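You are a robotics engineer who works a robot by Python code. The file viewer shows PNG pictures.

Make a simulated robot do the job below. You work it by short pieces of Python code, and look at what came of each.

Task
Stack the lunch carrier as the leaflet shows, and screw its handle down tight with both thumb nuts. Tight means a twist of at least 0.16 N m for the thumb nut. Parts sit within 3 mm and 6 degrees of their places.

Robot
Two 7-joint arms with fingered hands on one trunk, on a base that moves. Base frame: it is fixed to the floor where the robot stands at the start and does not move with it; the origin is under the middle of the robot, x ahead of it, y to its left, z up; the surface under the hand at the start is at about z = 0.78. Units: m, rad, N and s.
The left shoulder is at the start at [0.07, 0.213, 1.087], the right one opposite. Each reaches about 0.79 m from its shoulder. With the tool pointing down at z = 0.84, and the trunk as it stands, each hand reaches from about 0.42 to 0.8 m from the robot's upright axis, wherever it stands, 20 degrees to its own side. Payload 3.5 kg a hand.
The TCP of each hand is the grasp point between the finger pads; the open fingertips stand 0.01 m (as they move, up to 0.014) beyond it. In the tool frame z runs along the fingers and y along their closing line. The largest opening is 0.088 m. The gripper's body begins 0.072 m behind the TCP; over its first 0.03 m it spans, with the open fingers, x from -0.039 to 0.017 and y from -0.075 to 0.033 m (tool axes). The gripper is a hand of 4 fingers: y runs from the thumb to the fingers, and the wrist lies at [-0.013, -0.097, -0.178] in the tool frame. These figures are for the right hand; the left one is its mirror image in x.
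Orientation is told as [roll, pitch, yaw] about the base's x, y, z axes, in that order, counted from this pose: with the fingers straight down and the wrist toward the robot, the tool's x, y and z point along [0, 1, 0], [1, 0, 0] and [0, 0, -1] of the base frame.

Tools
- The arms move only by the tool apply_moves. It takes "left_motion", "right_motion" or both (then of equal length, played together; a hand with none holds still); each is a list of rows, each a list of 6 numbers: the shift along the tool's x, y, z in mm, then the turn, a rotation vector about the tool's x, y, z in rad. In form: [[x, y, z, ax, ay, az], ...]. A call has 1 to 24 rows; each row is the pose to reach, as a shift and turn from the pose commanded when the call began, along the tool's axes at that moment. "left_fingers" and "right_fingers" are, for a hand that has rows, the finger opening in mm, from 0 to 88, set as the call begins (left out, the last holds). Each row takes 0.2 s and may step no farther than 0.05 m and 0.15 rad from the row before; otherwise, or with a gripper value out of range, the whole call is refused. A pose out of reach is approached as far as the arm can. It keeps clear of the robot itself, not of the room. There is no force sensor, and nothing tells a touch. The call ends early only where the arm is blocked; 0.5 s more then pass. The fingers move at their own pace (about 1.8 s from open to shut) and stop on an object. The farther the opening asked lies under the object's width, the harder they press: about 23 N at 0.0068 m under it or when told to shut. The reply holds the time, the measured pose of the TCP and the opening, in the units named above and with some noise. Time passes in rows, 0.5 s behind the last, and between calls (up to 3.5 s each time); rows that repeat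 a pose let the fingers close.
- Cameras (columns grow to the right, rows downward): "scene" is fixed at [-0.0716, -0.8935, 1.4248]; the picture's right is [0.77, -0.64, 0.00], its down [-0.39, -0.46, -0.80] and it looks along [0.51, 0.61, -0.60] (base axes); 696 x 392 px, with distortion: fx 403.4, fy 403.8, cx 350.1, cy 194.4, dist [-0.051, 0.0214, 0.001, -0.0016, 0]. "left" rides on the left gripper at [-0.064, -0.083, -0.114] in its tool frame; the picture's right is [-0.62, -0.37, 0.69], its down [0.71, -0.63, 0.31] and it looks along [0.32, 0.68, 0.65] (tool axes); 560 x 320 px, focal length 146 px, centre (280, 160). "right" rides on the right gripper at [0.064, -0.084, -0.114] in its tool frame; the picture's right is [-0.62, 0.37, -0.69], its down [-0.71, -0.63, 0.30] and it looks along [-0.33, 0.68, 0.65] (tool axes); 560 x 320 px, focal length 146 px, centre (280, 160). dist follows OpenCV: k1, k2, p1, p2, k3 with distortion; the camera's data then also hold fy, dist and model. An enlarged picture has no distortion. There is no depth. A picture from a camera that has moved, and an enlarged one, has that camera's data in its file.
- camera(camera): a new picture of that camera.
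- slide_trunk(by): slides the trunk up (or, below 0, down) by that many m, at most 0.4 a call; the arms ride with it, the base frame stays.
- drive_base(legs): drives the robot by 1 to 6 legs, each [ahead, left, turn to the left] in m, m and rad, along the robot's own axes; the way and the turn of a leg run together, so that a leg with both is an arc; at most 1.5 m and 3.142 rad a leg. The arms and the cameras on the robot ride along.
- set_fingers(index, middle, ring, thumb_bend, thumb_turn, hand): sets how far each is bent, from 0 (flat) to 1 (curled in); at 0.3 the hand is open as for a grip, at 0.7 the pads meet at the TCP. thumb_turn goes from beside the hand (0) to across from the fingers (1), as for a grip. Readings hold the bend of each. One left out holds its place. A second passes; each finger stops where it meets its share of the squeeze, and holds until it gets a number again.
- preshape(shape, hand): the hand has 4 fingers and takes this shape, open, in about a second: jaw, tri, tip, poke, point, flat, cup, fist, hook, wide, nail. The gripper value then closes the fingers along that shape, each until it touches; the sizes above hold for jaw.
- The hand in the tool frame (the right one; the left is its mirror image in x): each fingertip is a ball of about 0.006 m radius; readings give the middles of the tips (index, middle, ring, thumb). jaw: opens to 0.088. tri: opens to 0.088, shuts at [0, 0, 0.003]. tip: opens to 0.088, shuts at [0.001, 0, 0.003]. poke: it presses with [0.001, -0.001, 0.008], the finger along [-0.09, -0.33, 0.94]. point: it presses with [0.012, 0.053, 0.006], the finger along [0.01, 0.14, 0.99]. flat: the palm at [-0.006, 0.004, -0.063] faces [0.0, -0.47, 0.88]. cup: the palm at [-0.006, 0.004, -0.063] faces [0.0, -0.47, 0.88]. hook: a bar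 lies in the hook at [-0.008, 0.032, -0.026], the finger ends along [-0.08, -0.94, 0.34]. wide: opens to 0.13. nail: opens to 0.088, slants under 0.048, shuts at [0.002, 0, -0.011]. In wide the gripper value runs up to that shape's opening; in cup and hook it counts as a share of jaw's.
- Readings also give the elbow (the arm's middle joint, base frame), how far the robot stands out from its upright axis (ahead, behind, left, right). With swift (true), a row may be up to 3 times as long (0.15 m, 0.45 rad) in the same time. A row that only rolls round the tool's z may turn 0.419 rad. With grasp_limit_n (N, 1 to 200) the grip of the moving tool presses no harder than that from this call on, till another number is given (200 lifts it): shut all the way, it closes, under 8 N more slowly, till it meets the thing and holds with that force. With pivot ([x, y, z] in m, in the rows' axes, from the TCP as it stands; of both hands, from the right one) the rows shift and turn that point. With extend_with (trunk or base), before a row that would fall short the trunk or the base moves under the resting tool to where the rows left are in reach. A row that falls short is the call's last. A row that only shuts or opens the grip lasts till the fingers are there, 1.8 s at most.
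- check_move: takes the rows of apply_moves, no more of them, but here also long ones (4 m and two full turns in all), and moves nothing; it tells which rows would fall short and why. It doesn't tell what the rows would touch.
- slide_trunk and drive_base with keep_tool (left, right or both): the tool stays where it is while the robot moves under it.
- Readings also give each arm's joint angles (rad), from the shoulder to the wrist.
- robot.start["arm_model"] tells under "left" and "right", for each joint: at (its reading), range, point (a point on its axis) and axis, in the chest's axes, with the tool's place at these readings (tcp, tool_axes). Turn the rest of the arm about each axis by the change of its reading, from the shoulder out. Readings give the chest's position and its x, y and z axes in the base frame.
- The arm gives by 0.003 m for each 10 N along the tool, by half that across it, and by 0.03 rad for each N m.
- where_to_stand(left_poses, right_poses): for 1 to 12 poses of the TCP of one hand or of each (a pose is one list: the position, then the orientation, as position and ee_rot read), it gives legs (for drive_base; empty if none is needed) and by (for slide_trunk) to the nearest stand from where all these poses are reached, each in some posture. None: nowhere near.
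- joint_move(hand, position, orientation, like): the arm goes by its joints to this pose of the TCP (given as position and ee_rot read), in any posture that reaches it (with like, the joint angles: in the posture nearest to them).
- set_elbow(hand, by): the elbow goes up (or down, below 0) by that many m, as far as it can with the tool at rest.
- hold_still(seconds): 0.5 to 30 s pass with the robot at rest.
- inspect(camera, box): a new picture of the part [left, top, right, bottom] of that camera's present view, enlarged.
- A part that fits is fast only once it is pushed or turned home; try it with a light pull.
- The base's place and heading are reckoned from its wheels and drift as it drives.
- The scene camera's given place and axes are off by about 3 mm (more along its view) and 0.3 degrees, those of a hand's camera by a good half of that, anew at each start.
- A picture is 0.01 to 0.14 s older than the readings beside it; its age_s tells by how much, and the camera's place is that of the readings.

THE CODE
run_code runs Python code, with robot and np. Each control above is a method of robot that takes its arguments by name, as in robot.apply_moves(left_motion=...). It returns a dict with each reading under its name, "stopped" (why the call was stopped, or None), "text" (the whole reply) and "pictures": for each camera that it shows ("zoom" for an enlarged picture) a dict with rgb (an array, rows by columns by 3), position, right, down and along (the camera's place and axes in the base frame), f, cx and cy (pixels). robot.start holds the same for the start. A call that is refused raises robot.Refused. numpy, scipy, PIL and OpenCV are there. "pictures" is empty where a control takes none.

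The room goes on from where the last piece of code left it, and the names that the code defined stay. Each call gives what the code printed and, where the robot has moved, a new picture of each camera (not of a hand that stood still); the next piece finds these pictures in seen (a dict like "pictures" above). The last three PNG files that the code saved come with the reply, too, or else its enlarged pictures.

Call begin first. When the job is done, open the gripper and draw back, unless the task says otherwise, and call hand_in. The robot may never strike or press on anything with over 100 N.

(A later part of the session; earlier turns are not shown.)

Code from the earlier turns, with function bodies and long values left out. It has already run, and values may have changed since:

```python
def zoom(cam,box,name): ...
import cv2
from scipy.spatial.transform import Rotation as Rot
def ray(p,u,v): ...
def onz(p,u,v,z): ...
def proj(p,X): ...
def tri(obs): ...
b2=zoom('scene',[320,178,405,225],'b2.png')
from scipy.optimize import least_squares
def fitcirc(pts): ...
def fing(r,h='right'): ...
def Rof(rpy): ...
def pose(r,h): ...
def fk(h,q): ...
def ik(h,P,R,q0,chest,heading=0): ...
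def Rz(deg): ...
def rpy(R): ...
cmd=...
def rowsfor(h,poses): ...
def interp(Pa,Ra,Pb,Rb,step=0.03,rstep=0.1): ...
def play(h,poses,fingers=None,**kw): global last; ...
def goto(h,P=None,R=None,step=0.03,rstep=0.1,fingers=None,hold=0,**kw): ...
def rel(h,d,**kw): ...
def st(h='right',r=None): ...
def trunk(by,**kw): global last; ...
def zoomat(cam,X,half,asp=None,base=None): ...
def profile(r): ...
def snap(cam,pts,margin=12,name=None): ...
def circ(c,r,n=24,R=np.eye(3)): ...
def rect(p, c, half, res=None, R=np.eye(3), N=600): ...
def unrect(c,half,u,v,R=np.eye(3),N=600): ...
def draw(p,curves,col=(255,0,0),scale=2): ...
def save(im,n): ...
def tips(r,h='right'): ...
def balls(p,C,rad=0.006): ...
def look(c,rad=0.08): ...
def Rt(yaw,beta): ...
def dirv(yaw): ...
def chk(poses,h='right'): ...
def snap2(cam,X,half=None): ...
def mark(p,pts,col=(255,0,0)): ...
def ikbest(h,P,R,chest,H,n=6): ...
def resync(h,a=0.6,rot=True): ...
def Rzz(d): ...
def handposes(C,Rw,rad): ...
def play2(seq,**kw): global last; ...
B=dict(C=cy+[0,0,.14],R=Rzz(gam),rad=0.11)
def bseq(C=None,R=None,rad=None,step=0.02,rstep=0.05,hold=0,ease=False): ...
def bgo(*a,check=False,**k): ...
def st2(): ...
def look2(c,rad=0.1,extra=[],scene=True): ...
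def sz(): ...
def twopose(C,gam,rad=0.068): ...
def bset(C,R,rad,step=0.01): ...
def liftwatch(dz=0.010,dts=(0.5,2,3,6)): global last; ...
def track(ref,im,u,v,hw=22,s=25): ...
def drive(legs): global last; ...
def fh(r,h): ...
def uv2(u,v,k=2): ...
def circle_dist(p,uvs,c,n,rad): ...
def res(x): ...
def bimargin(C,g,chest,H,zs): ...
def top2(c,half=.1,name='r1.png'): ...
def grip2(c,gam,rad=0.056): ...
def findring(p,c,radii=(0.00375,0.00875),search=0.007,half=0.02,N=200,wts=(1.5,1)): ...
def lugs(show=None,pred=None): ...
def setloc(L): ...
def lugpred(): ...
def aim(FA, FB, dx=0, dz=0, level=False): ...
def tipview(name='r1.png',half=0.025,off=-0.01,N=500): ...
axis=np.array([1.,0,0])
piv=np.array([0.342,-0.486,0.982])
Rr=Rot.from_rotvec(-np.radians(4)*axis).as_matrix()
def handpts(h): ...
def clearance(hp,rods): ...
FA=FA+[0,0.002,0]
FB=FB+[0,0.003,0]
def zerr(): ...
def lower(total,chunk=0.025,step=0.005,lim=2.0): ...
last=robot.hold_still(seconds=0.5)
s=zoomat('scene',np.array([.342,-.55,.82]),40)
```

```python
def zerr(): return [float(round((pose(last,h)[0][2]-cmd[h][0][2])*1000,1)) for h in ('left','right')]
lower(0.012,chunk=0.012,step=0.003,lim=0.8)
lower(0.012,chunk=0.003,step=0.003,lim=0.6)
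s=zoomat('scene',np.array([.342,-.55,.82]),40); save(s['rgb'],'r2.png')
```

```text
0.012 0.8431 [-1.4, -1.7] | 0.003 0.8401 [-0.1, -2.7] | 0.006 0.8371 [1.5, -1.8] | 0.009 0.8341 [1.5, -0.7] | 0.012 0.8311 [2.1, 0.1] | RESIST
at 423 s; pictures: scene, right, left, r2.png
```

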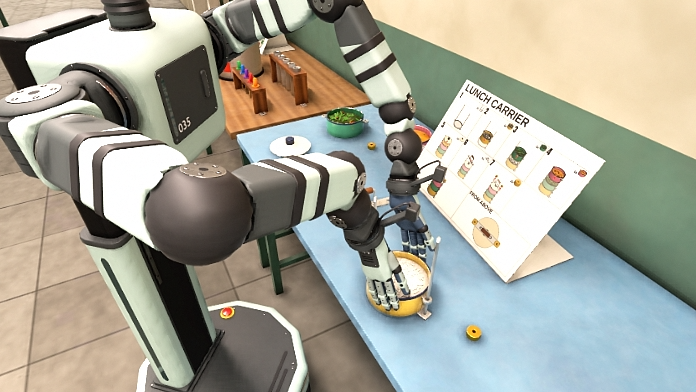

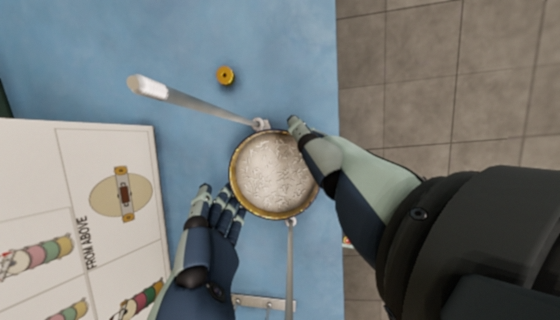

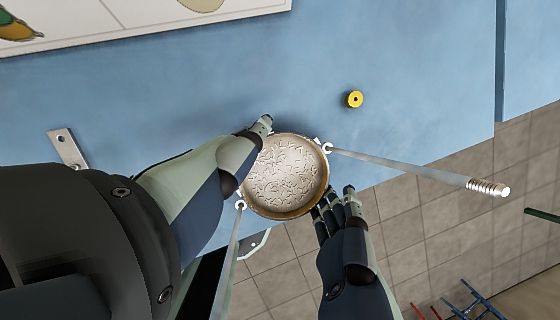

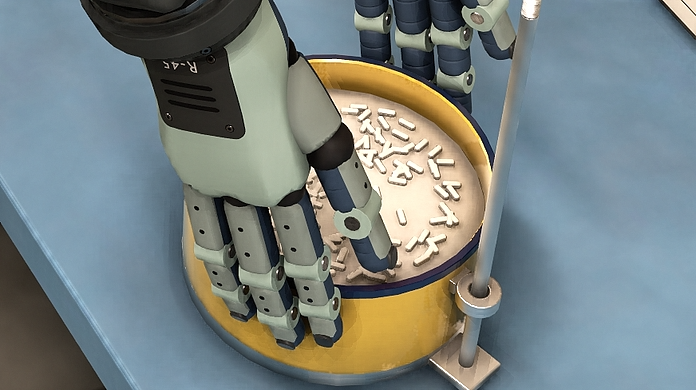

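```python
bgo(B['C']+[0,0,.002],rad=0.064,step=0.002)
bgo(rad=0.085,step=0.005,hold=1)
bgo(B['C']+[0,0,.22],step=0.02,check=True,ease=True)
bgo(R=Rzz(21),rstep=0.06,hold=2); st2()
s=zoomat('scene',np.array([.342,-.55,.82]),36); save(cv2.resize(s['rgb'],None,fx=2,fy=2,interpolation=cv2.INTER_CUBIC),'r2.png')
o=top2(np.array([.343,-.555,.838]),half=0.1,name='r1.png')
```

```text
left t 432.4 P [0.372, -0.5541, 1.0998] rpy [-0.003, 1.049, 0.363] err mm [1.2 0.8 1.1] w 0.0001 q [2.382, -0.035, 0.188, 1.319, -0.595, -1.023, 1.988] elb [0.3906, -0.2468, 1.3778]
right t 432.4 P [0.3191, -0.5734, 1.0991] rpy [-0.002, 1.048, -2.78] err mm [-2.2  0.5  0.4] w 0.0 q [2.056, 0.564, 1.415, 1.655, 1.211, -0.478, 1.501] elb [-0.0414, -0.5749, 1.3046]
at 432 s; pictures: scene, right, left, r2.png, r1.png
```

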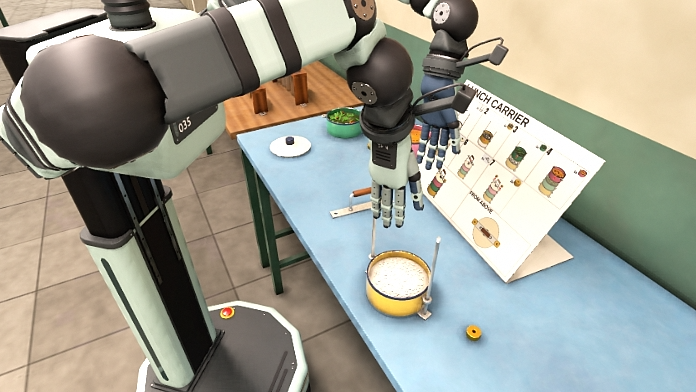

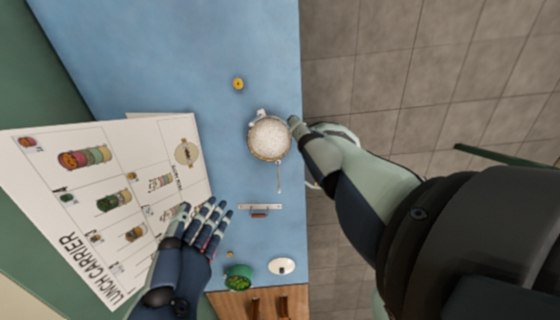

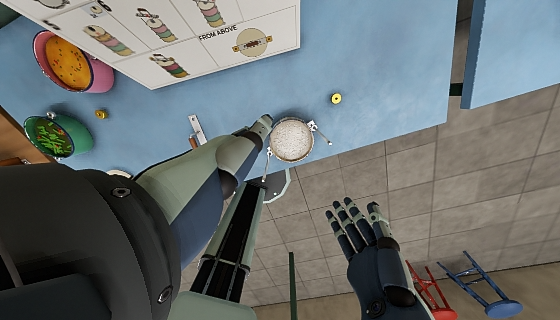

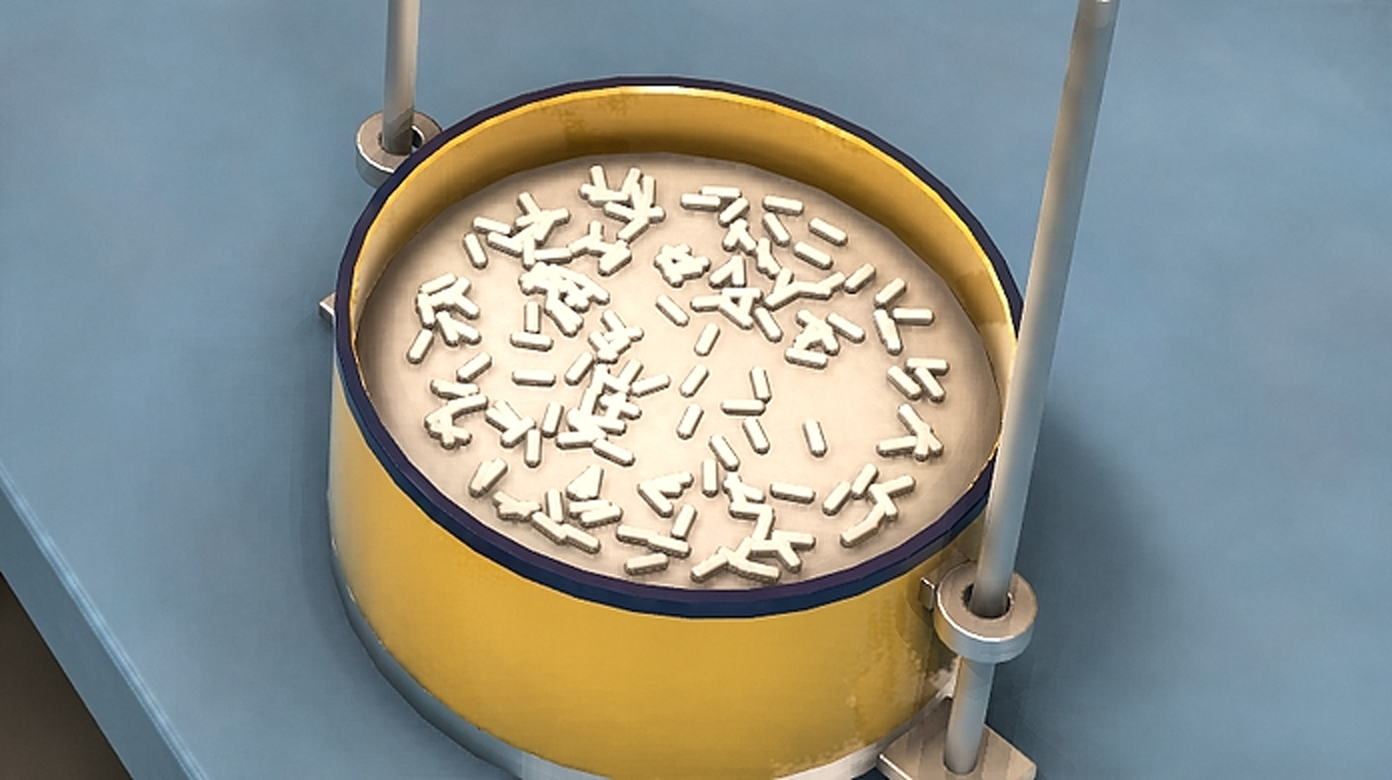

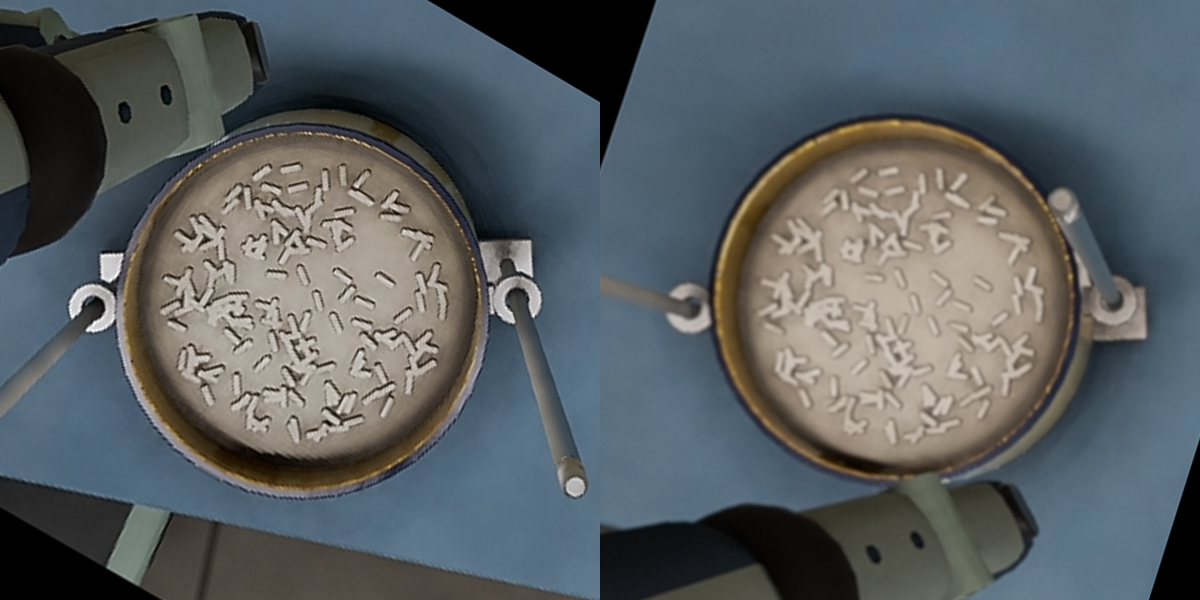

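```python
s=zoomat('scene',np.array([.335,-.56,.795]),33); save(s['rgb'],'r2.png')
for h in cmd: resync(h,0.7)
hc=np.array([0.467,-0.306,0.825])
pre=(np.array([0.50,-0.30,1.10]),Rt(-60,-20))
for P,yw in (((0.40,-0.20),-150),((0.40,-0.20),-130),((0.41,-0.16),-130),((0.41,-0.16),-108)):
    P=np.array([*P,0.83])
    print(P,yw,chk([(np.array([0.48,-0.36,1.10]),Rt(21,-60)),pre,(hc+[0,0,.12],Rz(-108)),(hc,Rz(-108)),(P+[0,0,.05],Rz(yw)),(P,Rz(yw))],'left'))
```

```text
[ 0.4  -0.2   0.83] -150 every row is in reach
[ 0.4  -0.2   0.83] -130 every row is in reach
[ 0.41 -0.16  0.83] -130 every row is in reach
[ 0.41 -0.16  0.83] -108 left hand would fall short: row 5 (row 5: joint 4 at its end (1 is at the shoulder); short by 0.031 m and 0.0 rad; another posture of the arm reaches the last pose; with extend_with the robot looks for a place from which the rows are in reach)
at 432 s; pictures: scene, r2.png
```

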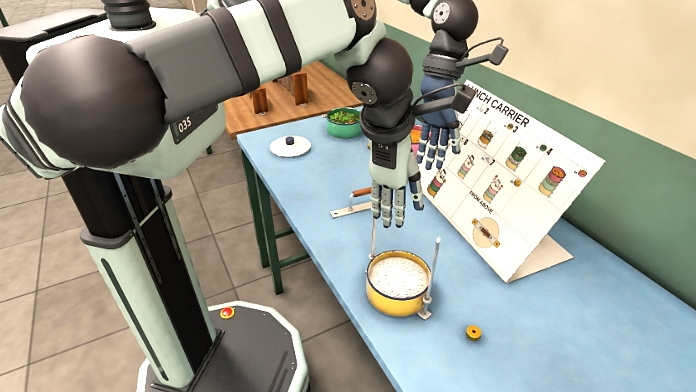

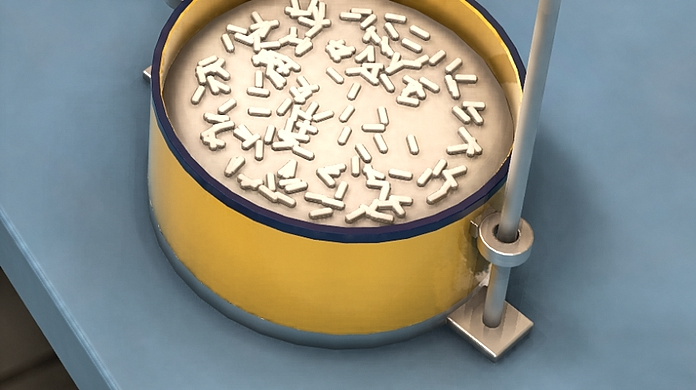

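```python
goto('left',[0.48,-0.36,1.10],Rt(21,-60))
last=robot.preshape(shape='jaw',hand='left')
goto('left',*pre,rstep=0.1,fingers=50)
goto('left',hc+[0,0,.12],Rz(-108),rstep=0.1,hold=3); st('left'); resync('left')
l=snap('left',circ(hc-[0,0,.02],.095),margin=4)
print('grip by scene',[onz(b2,350,118,z) for z in (.82,.825,.83)])
save(np.hstack([rect(l,[hc[0],hc[1],.784],.1),rect(l,[hc[0],hc[1],.825],.1)]),'r1.png')
```

```text
left t 442.0 P [0.4674, -0.3042, 0.9448] rpy [0.003, 0.0, -1.881] err mm [ 0.4  1.8 -0.2] w 0.0501 q [2.407, 0.108, -0.555, 2.299, -0.927, -0.003, -1.342] elb [0.4366, -0.2014, 1.3864]
grip by scene [array([ 0.474 , -0.2902,  0.82  ]), array([ 0.4695, -0.2952,  0.825 ]), array([ 0.465 , -0.3002,  0.83  ])]
at 442 s; pictures: scene, left, r1.png
```

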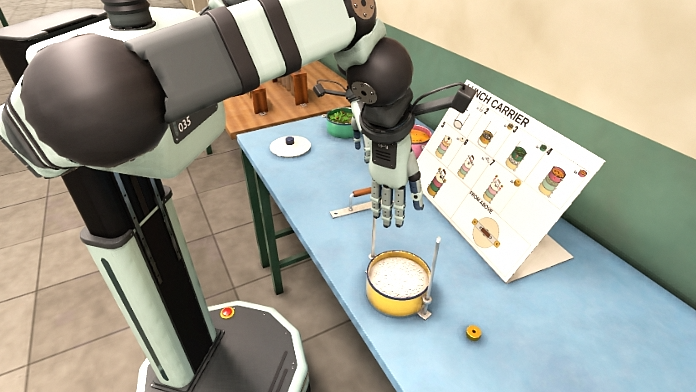

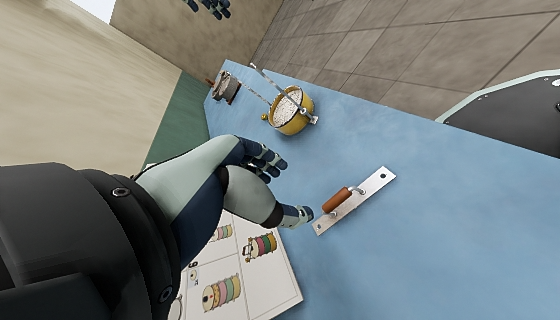

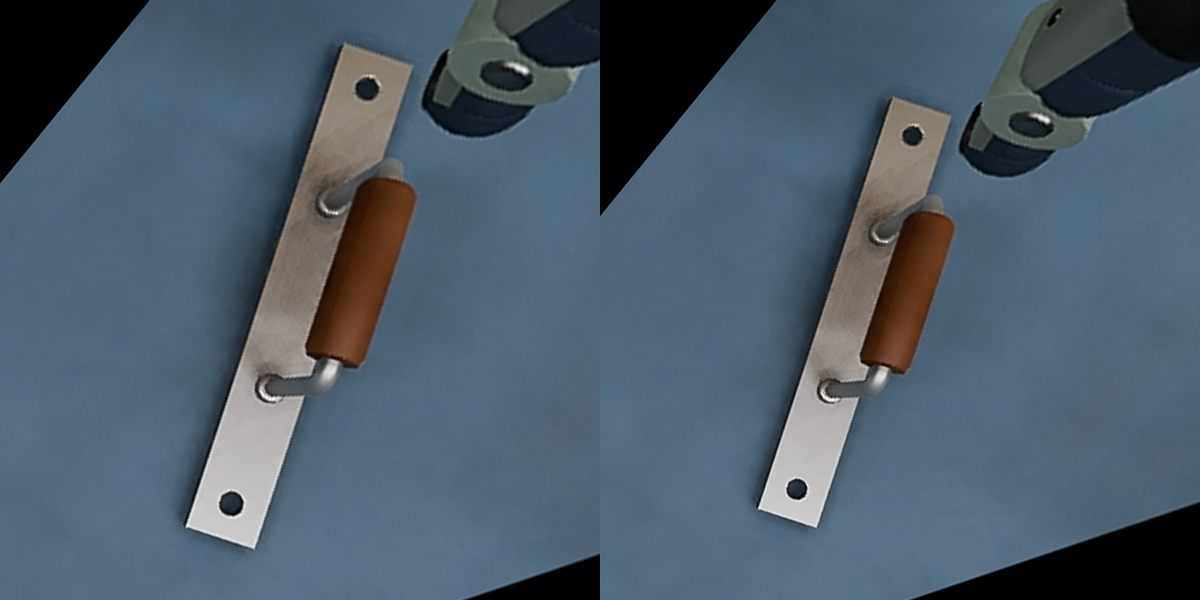

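```python
hc=np.array([0.4685,-0.3058,0.830]); Rh=Rz(-108.2)
Gh=hc+Rh@np.array([-0.003,0,0])
goto('left',Gh+[0,0,.03],Rh,step=0.02); goto('left',Gh,Rh,step=0.008,hold=1); st('left')
goto('left',fingers=0,hold=8,grasp_limit_n=200); fing(last,'left')
rel('left',[0,0,.03],step=0.008,hold=2); fing(last,'left'); st('left')
l=snap('left',circ(hc+[0,0,.0],.1),margin=8,name='r1.png')
```

```text
left t 444.6 P [0.4659, -0.306, 0.8294] rpy [-0.003, 0.003, -1.889] err mm [ 0.2 -1.1 -0.6] w 0.0501 q [2.005, 0.23, -0.398, 2.101, -0.909, 0.206, -1.449] elb [0.4948, -0.2253, 1.2836]
jaw 0.0012 [0.69, 0.72, 0.71, 0.72, 1.0] [[-0.0038, 0.0065, 0.0041], [0.0088, 0.0014, -0.0002], [0.0228, 0.0053, -0.0012], [-0.0002, 0.0016, -0.0011]]
jaw 0.0009 [0.7, 0.73, 0.71, 0.72, 1.0] [[-0.0048, 0.0058, 0.0035], [0.0087, -0.0008, 0.0003], [0.0222, 0.0026, -0.001], [-0.0011, 0.0019, -0.0004]]
left t 450.2 P [0.4656, -0.3043, 0.8609] rpy [-0.003, 0.003, -1.889] err mm [-0.1  0.6  0.9] w 0.0009 q [2.11, 0.195, -0.447, 2.175, -0.925, 0.166, -1.433] elb [0.4826, -0.2225, 1.3124]
at 450 s; pictures: scene, left, r1.png
```

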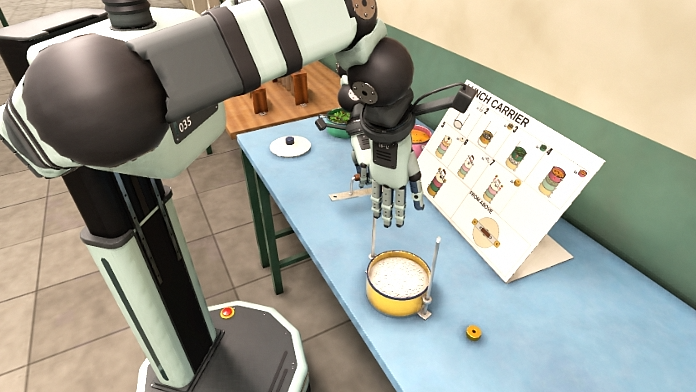

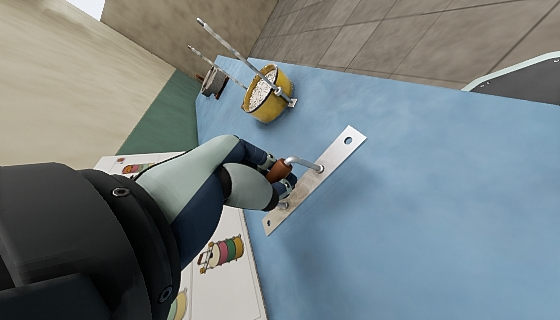

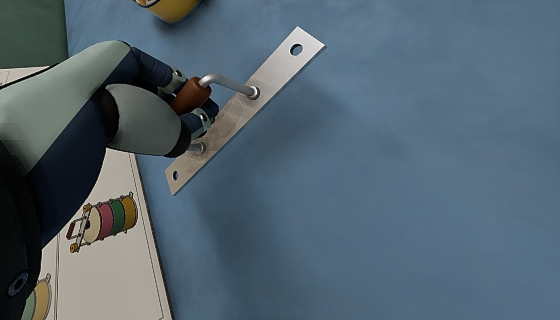

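```python
def rect_pose(p,uvs,model,x0):
    def f(x): return (proj(p,x[:3]+model@Rot.from_rotvec(x[3:]).as_matrix().T)-np.array(uvs)).ravel()
    s=least_squares(f,x0,x_scale=[.01,.01,.01,.1,.1,.1]); return s.x[:3],Rot.from_rotvec(s.x[3:]),s.fun
# model: strap top, x along the strap
HM=np.array([[-.072,0,0],[.072,0,0],[-.084,-.012,0],[-.084,.012,0],[.084,.012,0]])
c_,r_h,e=rect_pose(l,[(296,49),(175,176),(298,27),(326,46),(173,195)],HM,[0.4685,-0.3058,0.83,0,0,-0.32])
print(c_,r_h.as_euler('xyz',degrees=True),e.round(1))
Ph=np.array([0.395,-0.20])
goto('left',[Ph[0],Ph[1],0.875],Rz(-150),step=0.02,rstep=0.08,hold=2); st('left')
l=snap('left',circ([Ph[0],Ph[1],.83],.1),margin=8,name='r1.png')
s=zoomat('scene',np.array([Ph[0],Ph[1],.83]),36); save(s['rgb'],'r2.png')
```

```text
[ 0.4638 -0.3101  0.8334] [ -4.1684   2.3237 -18.002 ] [ 0.9  0.9  0.3 -0.9 -0.6 -0.5 -0.3 -0.2 -0.3  0.7]
left t 452.7 P [0.3947, -0.2001, 0.8748] rpy [0.004, -0.001, -2.623] err mm [-0.3 -0.1 -0.2] w 0.0004 q [2.103, 0.148, -0.639, 2.374, -0.986, -0.225, -2.239] elb [0.4774, -0.2287, 1.3157]
at 453 s; pictures: scene, left, r1.png, r2.png
```

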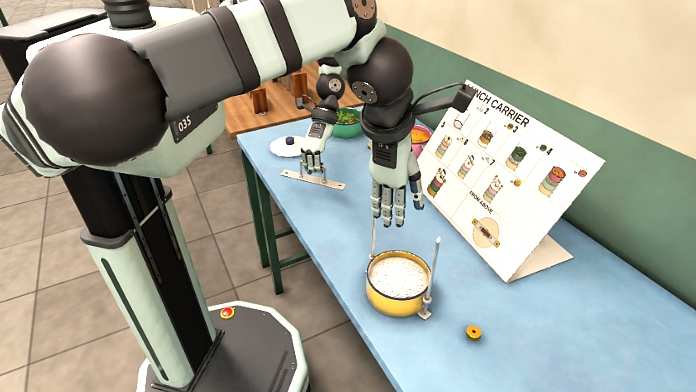

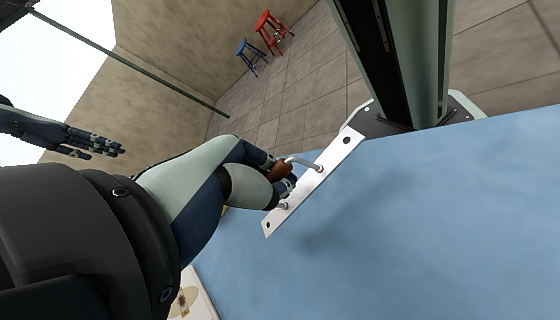

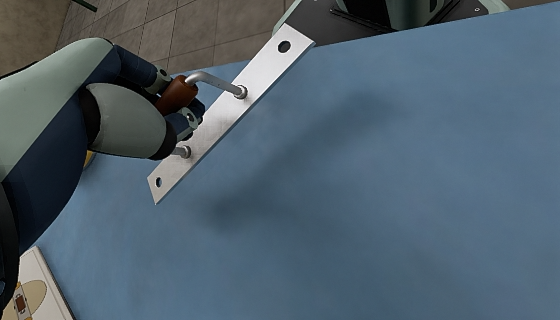

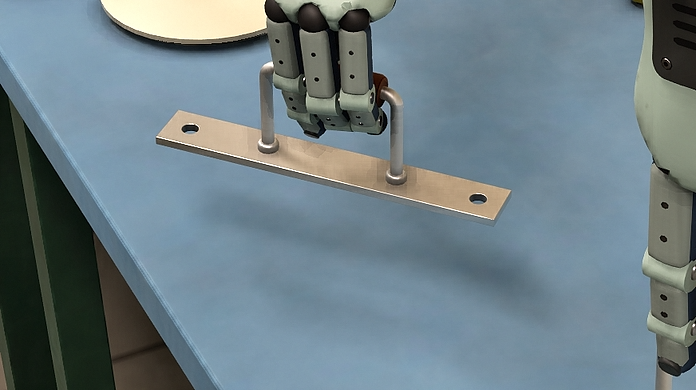

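```python
goto('left',[0.402,-0.20,0.825],step=0.012); goto('left',[0.402,-0.20,0.8125],step=0.003,hold=2); st('left')
goto('left',fingers=55,hold=8); fing(last,'left')
goto('left',[0.402,-0.20,0.86],step=0.01); goto('left',[0.44,-0.20,0.94],step=0.02,hold=1)
s=zoomat('scene',np.array([Ph[0],Ph[1],.81]),36); save(s['rgb'],'r2.png')
cg=np.array([0.703,0.040,0.8335])
for yw in (-10,-30):
    print(yw,chk([(np.array([0.58,-0.15,0.96]),Rz(-80)),(cg+[0,0,.1],Rz(yw)),(cg,Rz(yw)),(np.array([.585,-.08,.831]),Rz(yw-10)),(np.array([.545,-.22,.831]),Rz(yw-20)),(np.array([.505,-.42,.831]),Rz(yw-25))],'left'))
```

```text
left t 455.6 P [0.4021, -0.2014, 0.8111] rpy [0.001, -0.002, -2.621] err mm [ 0.1 -1.4 -1.4] w 0.0001 q [1.887, 0.229, -0.527, 2.199, -0.967, -0.129, -2.229] elb [0.5014, -0.2322, 1.2516]
jaw 0.0584 [0.45, 0.45, 0.45, 0.43, 0.99] [[-0.0055, 0.0328, 0.0039], [0.0107, 0.034, 0.0026], [0.0227, 0.0346, 0.0002], [0.0001, -0.0347, 0.0034]]
-10 every row is in reach
-30 every row is in reach
at 463 s; pictures: scene, left, r2.png
```

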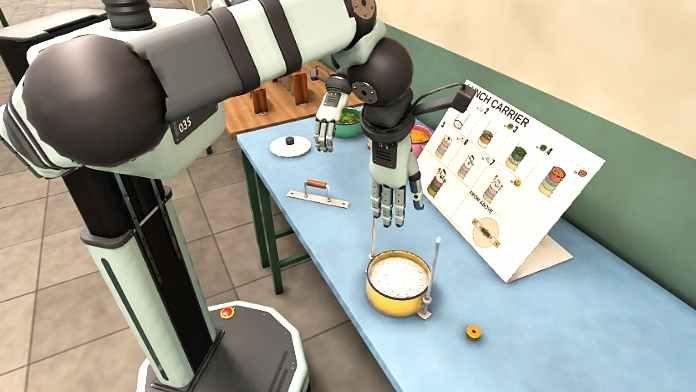

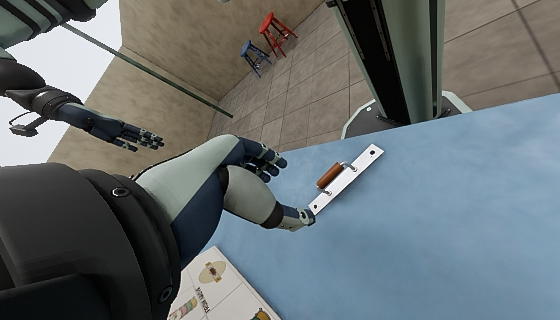

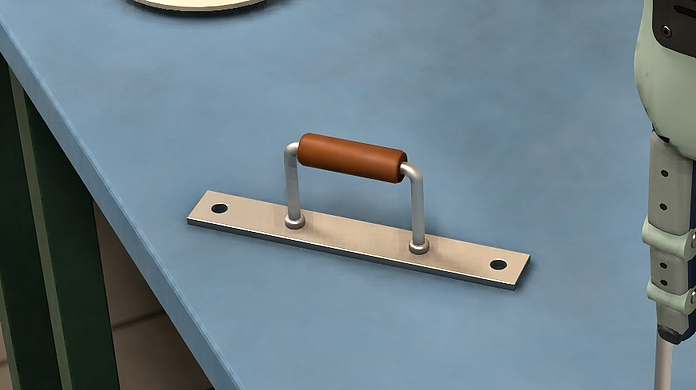

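```python
goto('left',[0.58,-0.15,0.96],Rz(-80),rstep=0.1)
last=robot.preshape(shape='wide',hand='left')
goto('left',cg+[0,0,.09],Rz(-15),rstep=0.1,fingers=70,hold=2); st('left'); resync('left')
goto('left',cg+[0,0,.03],step=0.015,hold=3); st('left'); fing(last,'left')
def top1(c,cam='left',half=.1,name='r1.png'):
    p=snap(cam,circ(c,half),margin=3); s=snap('scene',circ(c,half),margin=6)
    save(np.hstack([rect(p,c,half),rect(s,c,half)]),name); return p
l=top1(cg)
```

```text
left t 470.6 P [0.7017, 0.0394, 0.9241] rpy [-0.002, -0.002, -0.262] err mm [-1.3 -0.6  0.6] w 0.0679 q [2.573, 0.744, -1.321, 1.95, -0.752, 0.232, -0.536] elb [0.5158, -0.0148, 1.3515]
left t 472.3 P [0.7033, 0.0389, 0.862] rpy [-0.001, -0.002, -0.264] err mm [ 0.3 -1.1 -1.5] w 0.0679 q [2.482, 0.913, -1.168, 1.864, -0.682, 0.325, -0.576] elb [0.5353, 0.0042, 1.3049]
wide 0.0679 [0.38, 0.39, 0.38, 0.4, 0.98] [[-0.0046, 0.0401, 0.0048], [0.0105, 0.0419, 0.0029], [0.023, 0.0418, -0.0005], [0.0005, -0.0409, 0.0013]]
at 472 s; pictures: scene, left, r1.png
```

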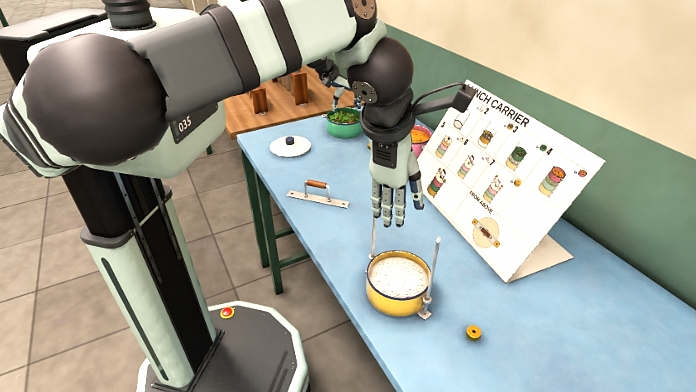

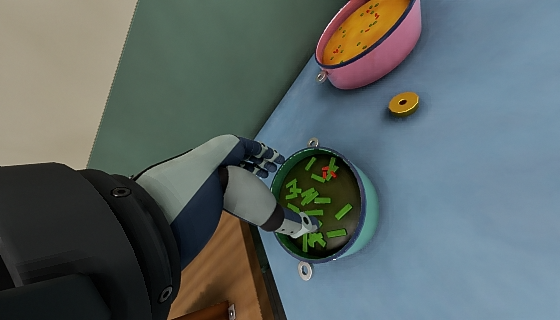

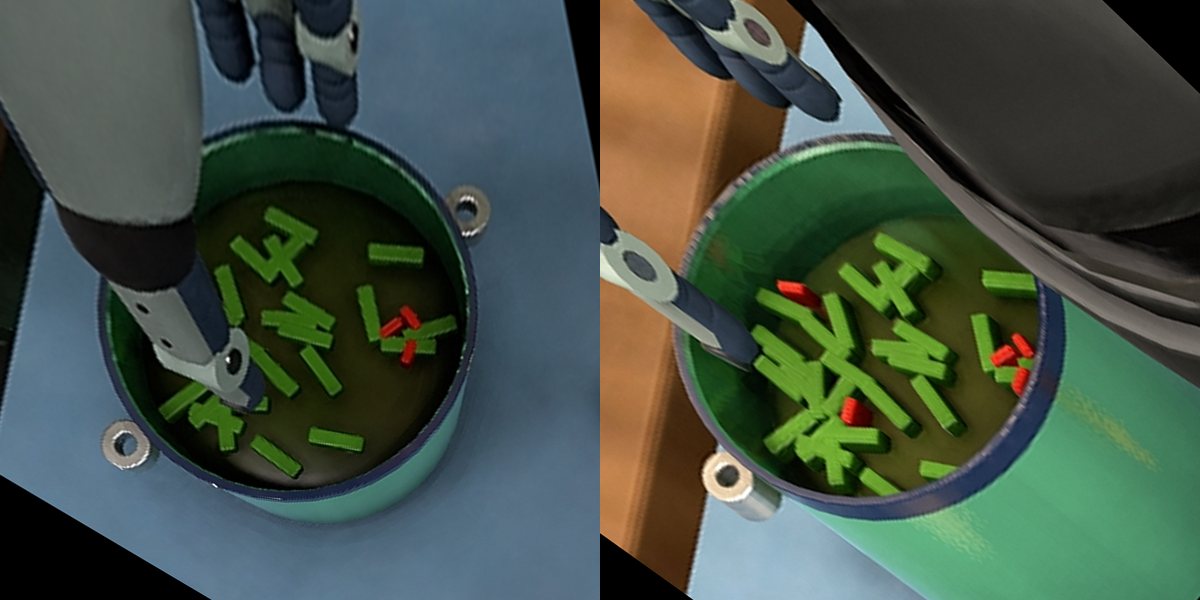

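```python
cg=np.array([0.6992,0.0438,0.8335])
def inpose(c,yw): return np.array([c[0],c[1],0.8322])-Rz(yw)@np.array([0.0045,0,0]),Rz(yw)
P,R=inpose(cg,-15)
goto('left',P+[0,0,.015],R,step=0.008); goto('left',P,R,step=0.005,hold=1); st('left')
goto('left',fingers=96,hold=6); fing(last,'left')
def slide(way,step=0.012):
    seq=[]; a=cmd['left']
    for c,yw in way:
        b=inpose(c,yw); seq+=interp(*a,*b,step,0.04); a=b
    play('left',seq+[seq[-1]]*2); st('left'); fing(last,'left')
slide([((0.695,0.041),-15),((0.60,-0.03),-24)],step=0.008)
l=top1(np.array([0.60,-0.03,0.8335]))
```

```text
left t 474.6 P [0.6972, 0.0383, 0.832] rpy [0.002, 0.001, -0.265] err mm [-0.8 -1.2 -0.2] w 0.0679 q [2.431, 1.0, -1.08, 1.831, -0.642, 0.37, -0.614] elb [0.5403, 0.0175, 1.2823]
wide 0.0944 [0.29, 0.28, 0.29, 0.38, 0.98] [[-0.0052, 0.0533, -0.0003], [0.0082, 0.053, 0.0011], [0.0235, 0.0517, -0.0008], [-0.0004, -0.05, 0.0011]]
left t 481.0 P [0.6, -0.0365, 0.8315] rpy [-0.001, -0.008, -0.418] err mm [ 1.8 -2.4 -0.7] w 0.1078 q [2.443, 0.984, -1.037, 2.229, -0.803, 0.611, -1.038] elb [0.5446, 0.0155, 1.2855]
wide 0.1078 [0.28, 0.27, 0.27, 0.18, 1.0] [[-0.0052, 0.0533, -0.0003], [0.0089, 0.0539, 0.001], [0.0234, 0.0548, -0.0026], [0.0011, -0.0492, -0.0003]]
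at 481 s; pictures: scene, left, r1.png
```

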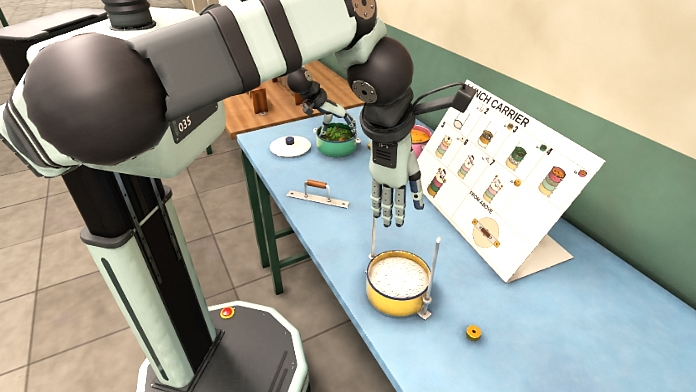

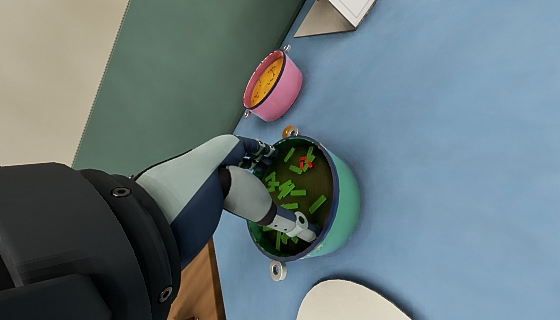

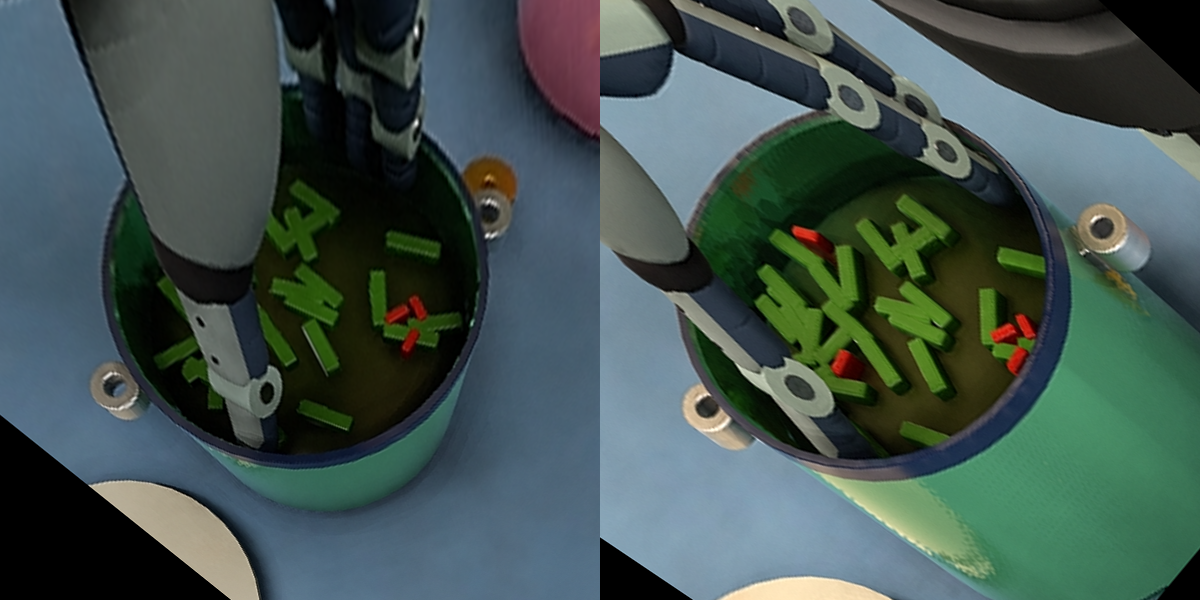

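```python
import inspect as _i
print(B)
print(cmd)
r=robot.camera(camera='scene')
```

```text
{'C': array([ 0.3427, -0.5557,  1.0531]), 'R': array([[ 0.9336, -0.3584,  0.    ],
       [ 0.3584,  0.9336,  0.    ],
       [ 0.    ,  0.    ,  1.    ]]), 'rad': 0.085, 'L': [array([ 0.0219,  0.0653, -0.0025]), array([-0.0244, -0.066 , -0.0239])]}
{'right': [array([ 0.3198, -0.5735,  1.099 ]), array([[ 0.3563, -0.4669,  0.8093],
       [-0.9344, -0.1774,  0.309 ],
       [-0.0007, -0.8663, -0.4995]])], 'left': [array([ 0.5982, -0.0341,  0.8322]), array([[ 0.4067,  0.9135,  0.    ],
       [ 0.9135, -0.4067,  0.    ],
       [ 0.    ,  0.    , -1.    ]])]}
at 481 s; pictures: none, as the robot has not moved
```

```python
slide([((0.575,-0.12),-28)],step=0.008)
r=robot.camera(camera='scene')
```

```text
left t 484.3 P [0.5745, -0.1268, 0.8324] rpy [-0.002, -0.005, -0.491] err mm [ 1.6 -2.8  0.2] w 0.1028 q [2.36, 0.908, -0.654, 2.342, -0.511, 0.806, -0.899] elb [0.5509, -0.0194, 1.2881]
wide 0.1028 [0.29, 0.28, 0.27, 0.35, 1.0] [[-0.0052, 0.0533, -0.0003], [0.0093, 0.0527, 0.0024], [0.0228, 0.0534, -0.0016], [0.0001, -0.0499, 0.0008]]
at 484 s; pictures: scene, left
```

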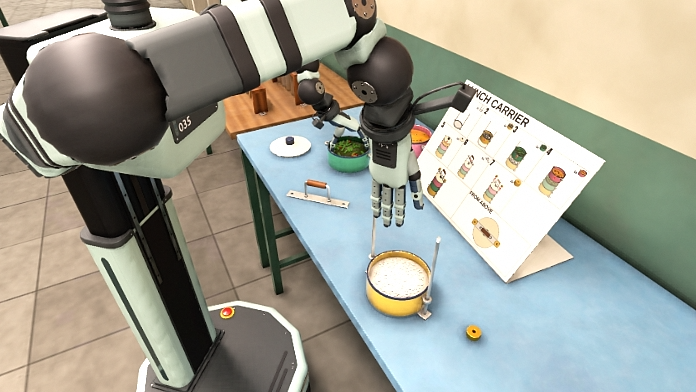

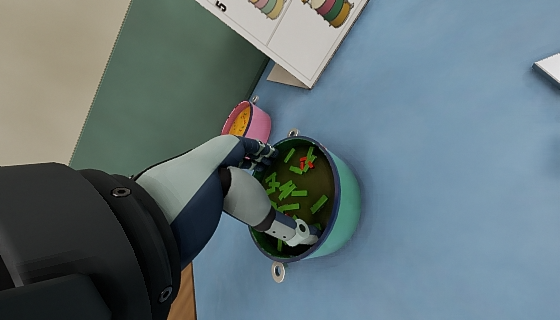

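```python
slide([((0.545,-0.25),-32),((0.505,-0.42),-36)],step=0.008)
p=top1(np.array([0.505,-0.42,0.8335]))
```

```text
left t 494.2 P [0.5018, -0.425, 0.8335] rpy [0.001, -0.005, -0.627] err mm [-0.6 -1.4  1.3] w 0.1027 q [1.99, 0.099, 0.386, 1.918, 0.634, 0.513, 0.401] elb [0.4533, -0.2703, 1.2803]
wide 0.1027 [0.28, 0.28, 0.27, 0.35, 1.0] [[-0.006, 0.0527, 0.0009], [0.0088, 0.054, 0.0003], [0.0228, 0.054, -0.0007], [0.0002, -0.0499, -0.0001]]
at 494 s; pictures: scene, left, r1.png
```

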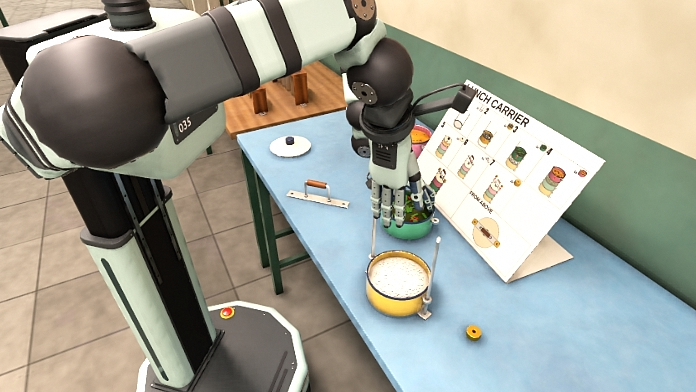

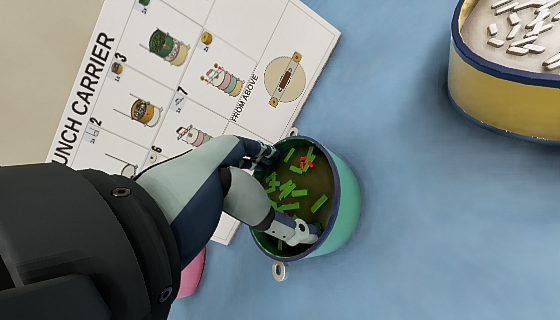

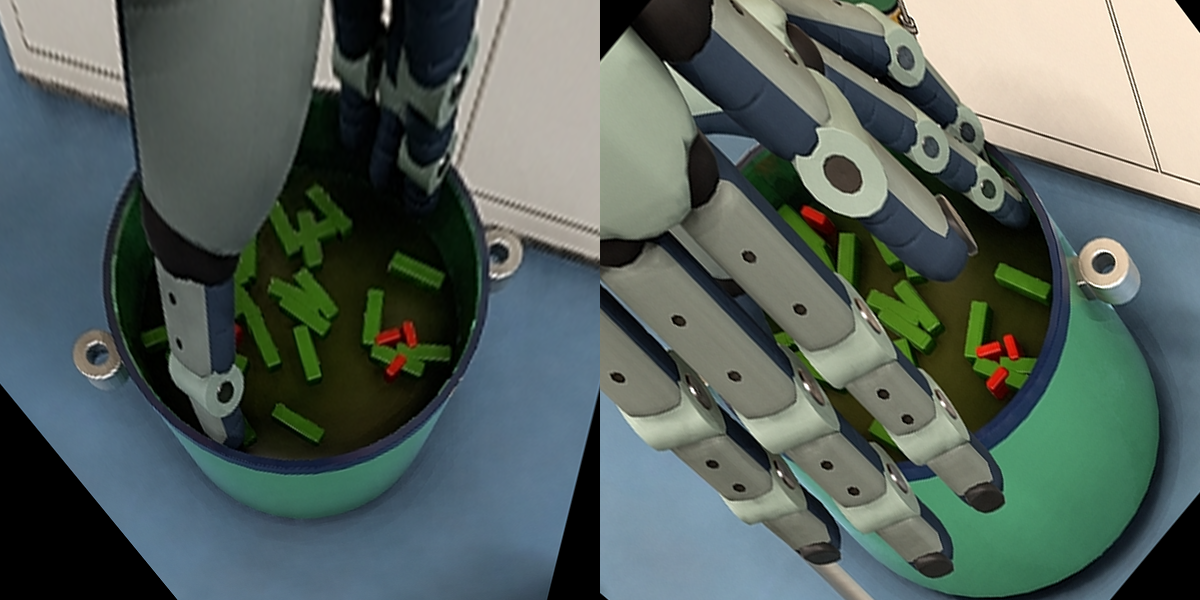

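```python
goto('left',fingers=70,hold=4); fing(last,'left')
goto('left',cmd['left'][0]+[0,0,0.03],step=0.006)
goto('left',cmd['left'][0]+[0,0,0.10],step=0.025)
c=np.array([0.508,-0.419,0.8335]); gam=34
tp=handposes(c+[0,0,.22],Rzz(gam),0.10)
print(tp, pre)
print(chk([pre,(np.array([0.48,-0.36,1.10]),Rt(21,-60)),tp['left']],'left'))
print(chk([tp['right']],'right'))
p=top1(c)
```

```text
wide 0.1048 [0.28, 0.28, 0.26, 0.34, 1.0] [[-0.0052, 0.0539, 0.001], [0.0088, 0.054, 0.0003], [0.0231, 0.0554, -0.0021], [-0.0006, -0.0489, 0.0003]]
{'left': (array([ 0.5476, -0.4035,  1.0991]), array([[-0.5592,  0.4145, -0.718 ],
       [ 0.829 ,  0.2796, -0.4843],
       [ 0.    , -0.866 , -0.5   ]])), 'right': (array([ 0.4788, -0.4499,  1.0991]), array([[ 0.5592, -0.4145,  0.718 ],
       [-0.829 , -0.2796,  0.4843],
       [ 0.    , -0.866 , -0.5   ]]))} (array([ 0.5, -0.3,  1.1]), array([[ 0.866 ,  0.4698, -0.171 ],
       [ 0.5   , -0.8138,  0.2962],
       [ 0.    , -0.342 , -0.9397]]))
every row is in reach
every row is in reach
at 507 s; pictures: scene, left, r1.png
```

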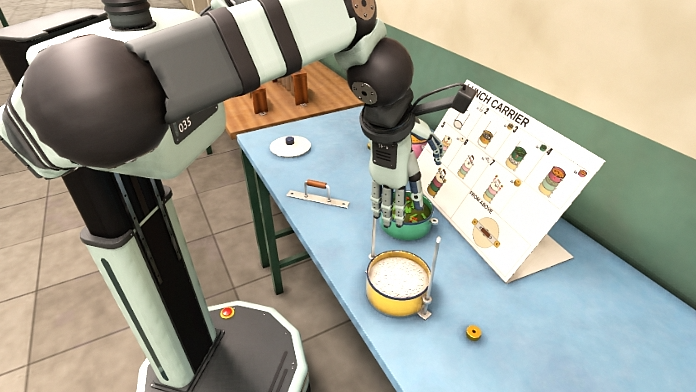

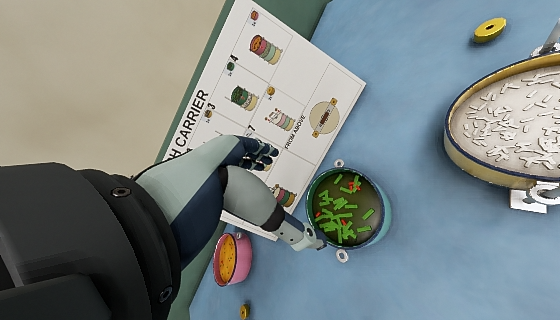

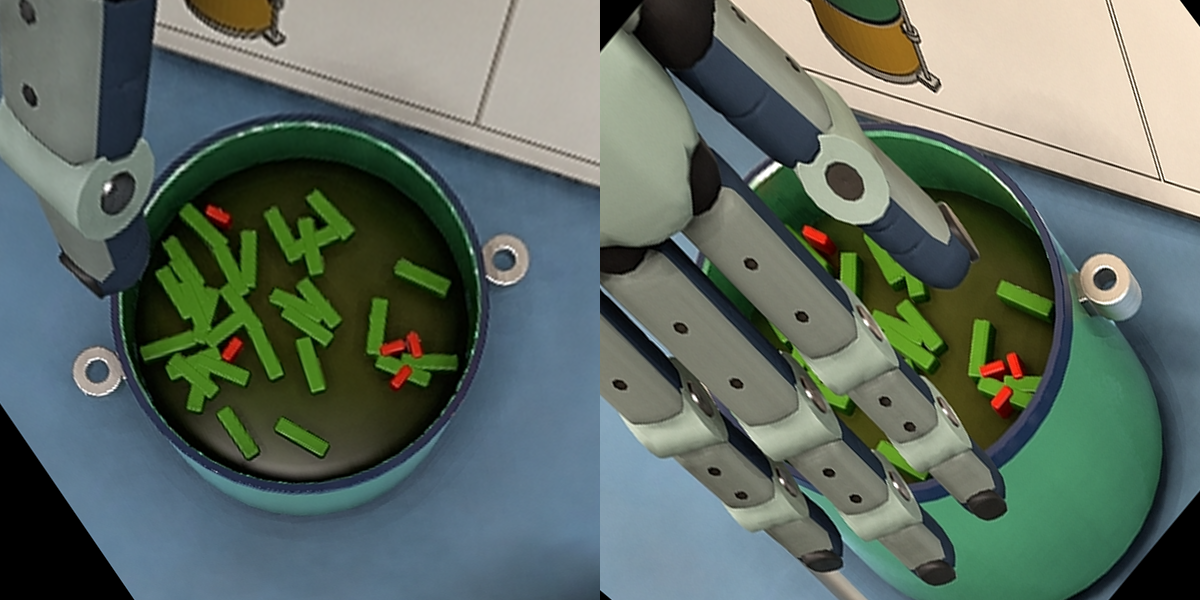

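```python
fing(last,'left')
goto('left',*pre); st('left')
last=robot.preshape(shape='flat',hand='left')
goto('left',[0.48,-0.36,1.10],Rt(21,-60)); st('left')
goto('left',*tp['left']); st('left')
goto('right',*tp['right']); st('right')
B.update(C=c+[0,0,.22],R=Rzz(gam),rad=0.10)
bgo(c+[0,0,.07],rad=.088,check=True); st2()
o=top2(c)
```

```text
wide 0.0975 [0.29, 0.28, 0.27, 0.18, 0.97] [[-0.0055, 0.0532, 0.0], [0.0088, 0.054, 0.0003], [0.0233, 0.0539, -0.0024], [-0.0007, -0.053, -0.0011]]
left t 510.9 P [0.501, -0.3004, 1.0985] rpy [-0.003, 0.351, -1.047] err mm [ 1.  -0.4 -1.5] w 0.0975 q [2.972, 0.562, 0.312, 2.15, 0.705, -0.511, -0.438] elb [0.4353, -0.0239, 1.4317]
left t 515.8 P [0.4816, -0.3597, 1.0985] rpy [0.001, 1.051, 0.368] err mm [ 1.6  0.3 -1.5] w 0.0 q [2.611, 0.716, 0.532, 1.794, 0.834, -0.965, 0.806] elb [0.5026, -0.059, 1.3713]
left t 517.0 P [0.5497, -0.4037, 1.0986] rpy [-0.001, 1.047, 0.586] err mm [ 2.1 -0.2 -0.5] w 0.0 q [2.47, 0.639, 0.522, 1.494, 0.812, -1.012, 0.88] elb [0.507, -0.0965, 1.3628]
right t 519.5 P [0.4802, -0.4502, 1.1009] rpy [0.005, 1.047, -2.543] err mm [ 1.4 -0.3  1.8] w 0.0 q [2.053, -0.056, 1.358, 1.147, 1.098, -0.63, 1.45] elb [0.1182, -0.4919, 1.3197]
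left t 522.1 P [0.5385, -0.4105, 0.9472] rpy [0.0, 1.051, 0.596] err mm [ 0.9 -0.3 -1.9] w 0.0 q [2.128, 0.707, 0.567, 1.571, 0.599, -0.682, 0.934] elb [0.5416, -0.1199, 1.2921]
right t 522.1 P [0.4907, -0.4431, 0.9471] rpy [0.003, 1.047, -2.544] err mm [ 1.9  0.1 -2. ] w 0.0 q [1.737, -0.077, 1.274, 1.176, 0.932, -0.349, 1.426] elb [0.1421, -0.5104, 1.2279]
at 522 s; pictures: scene, right, left, r1.png
```

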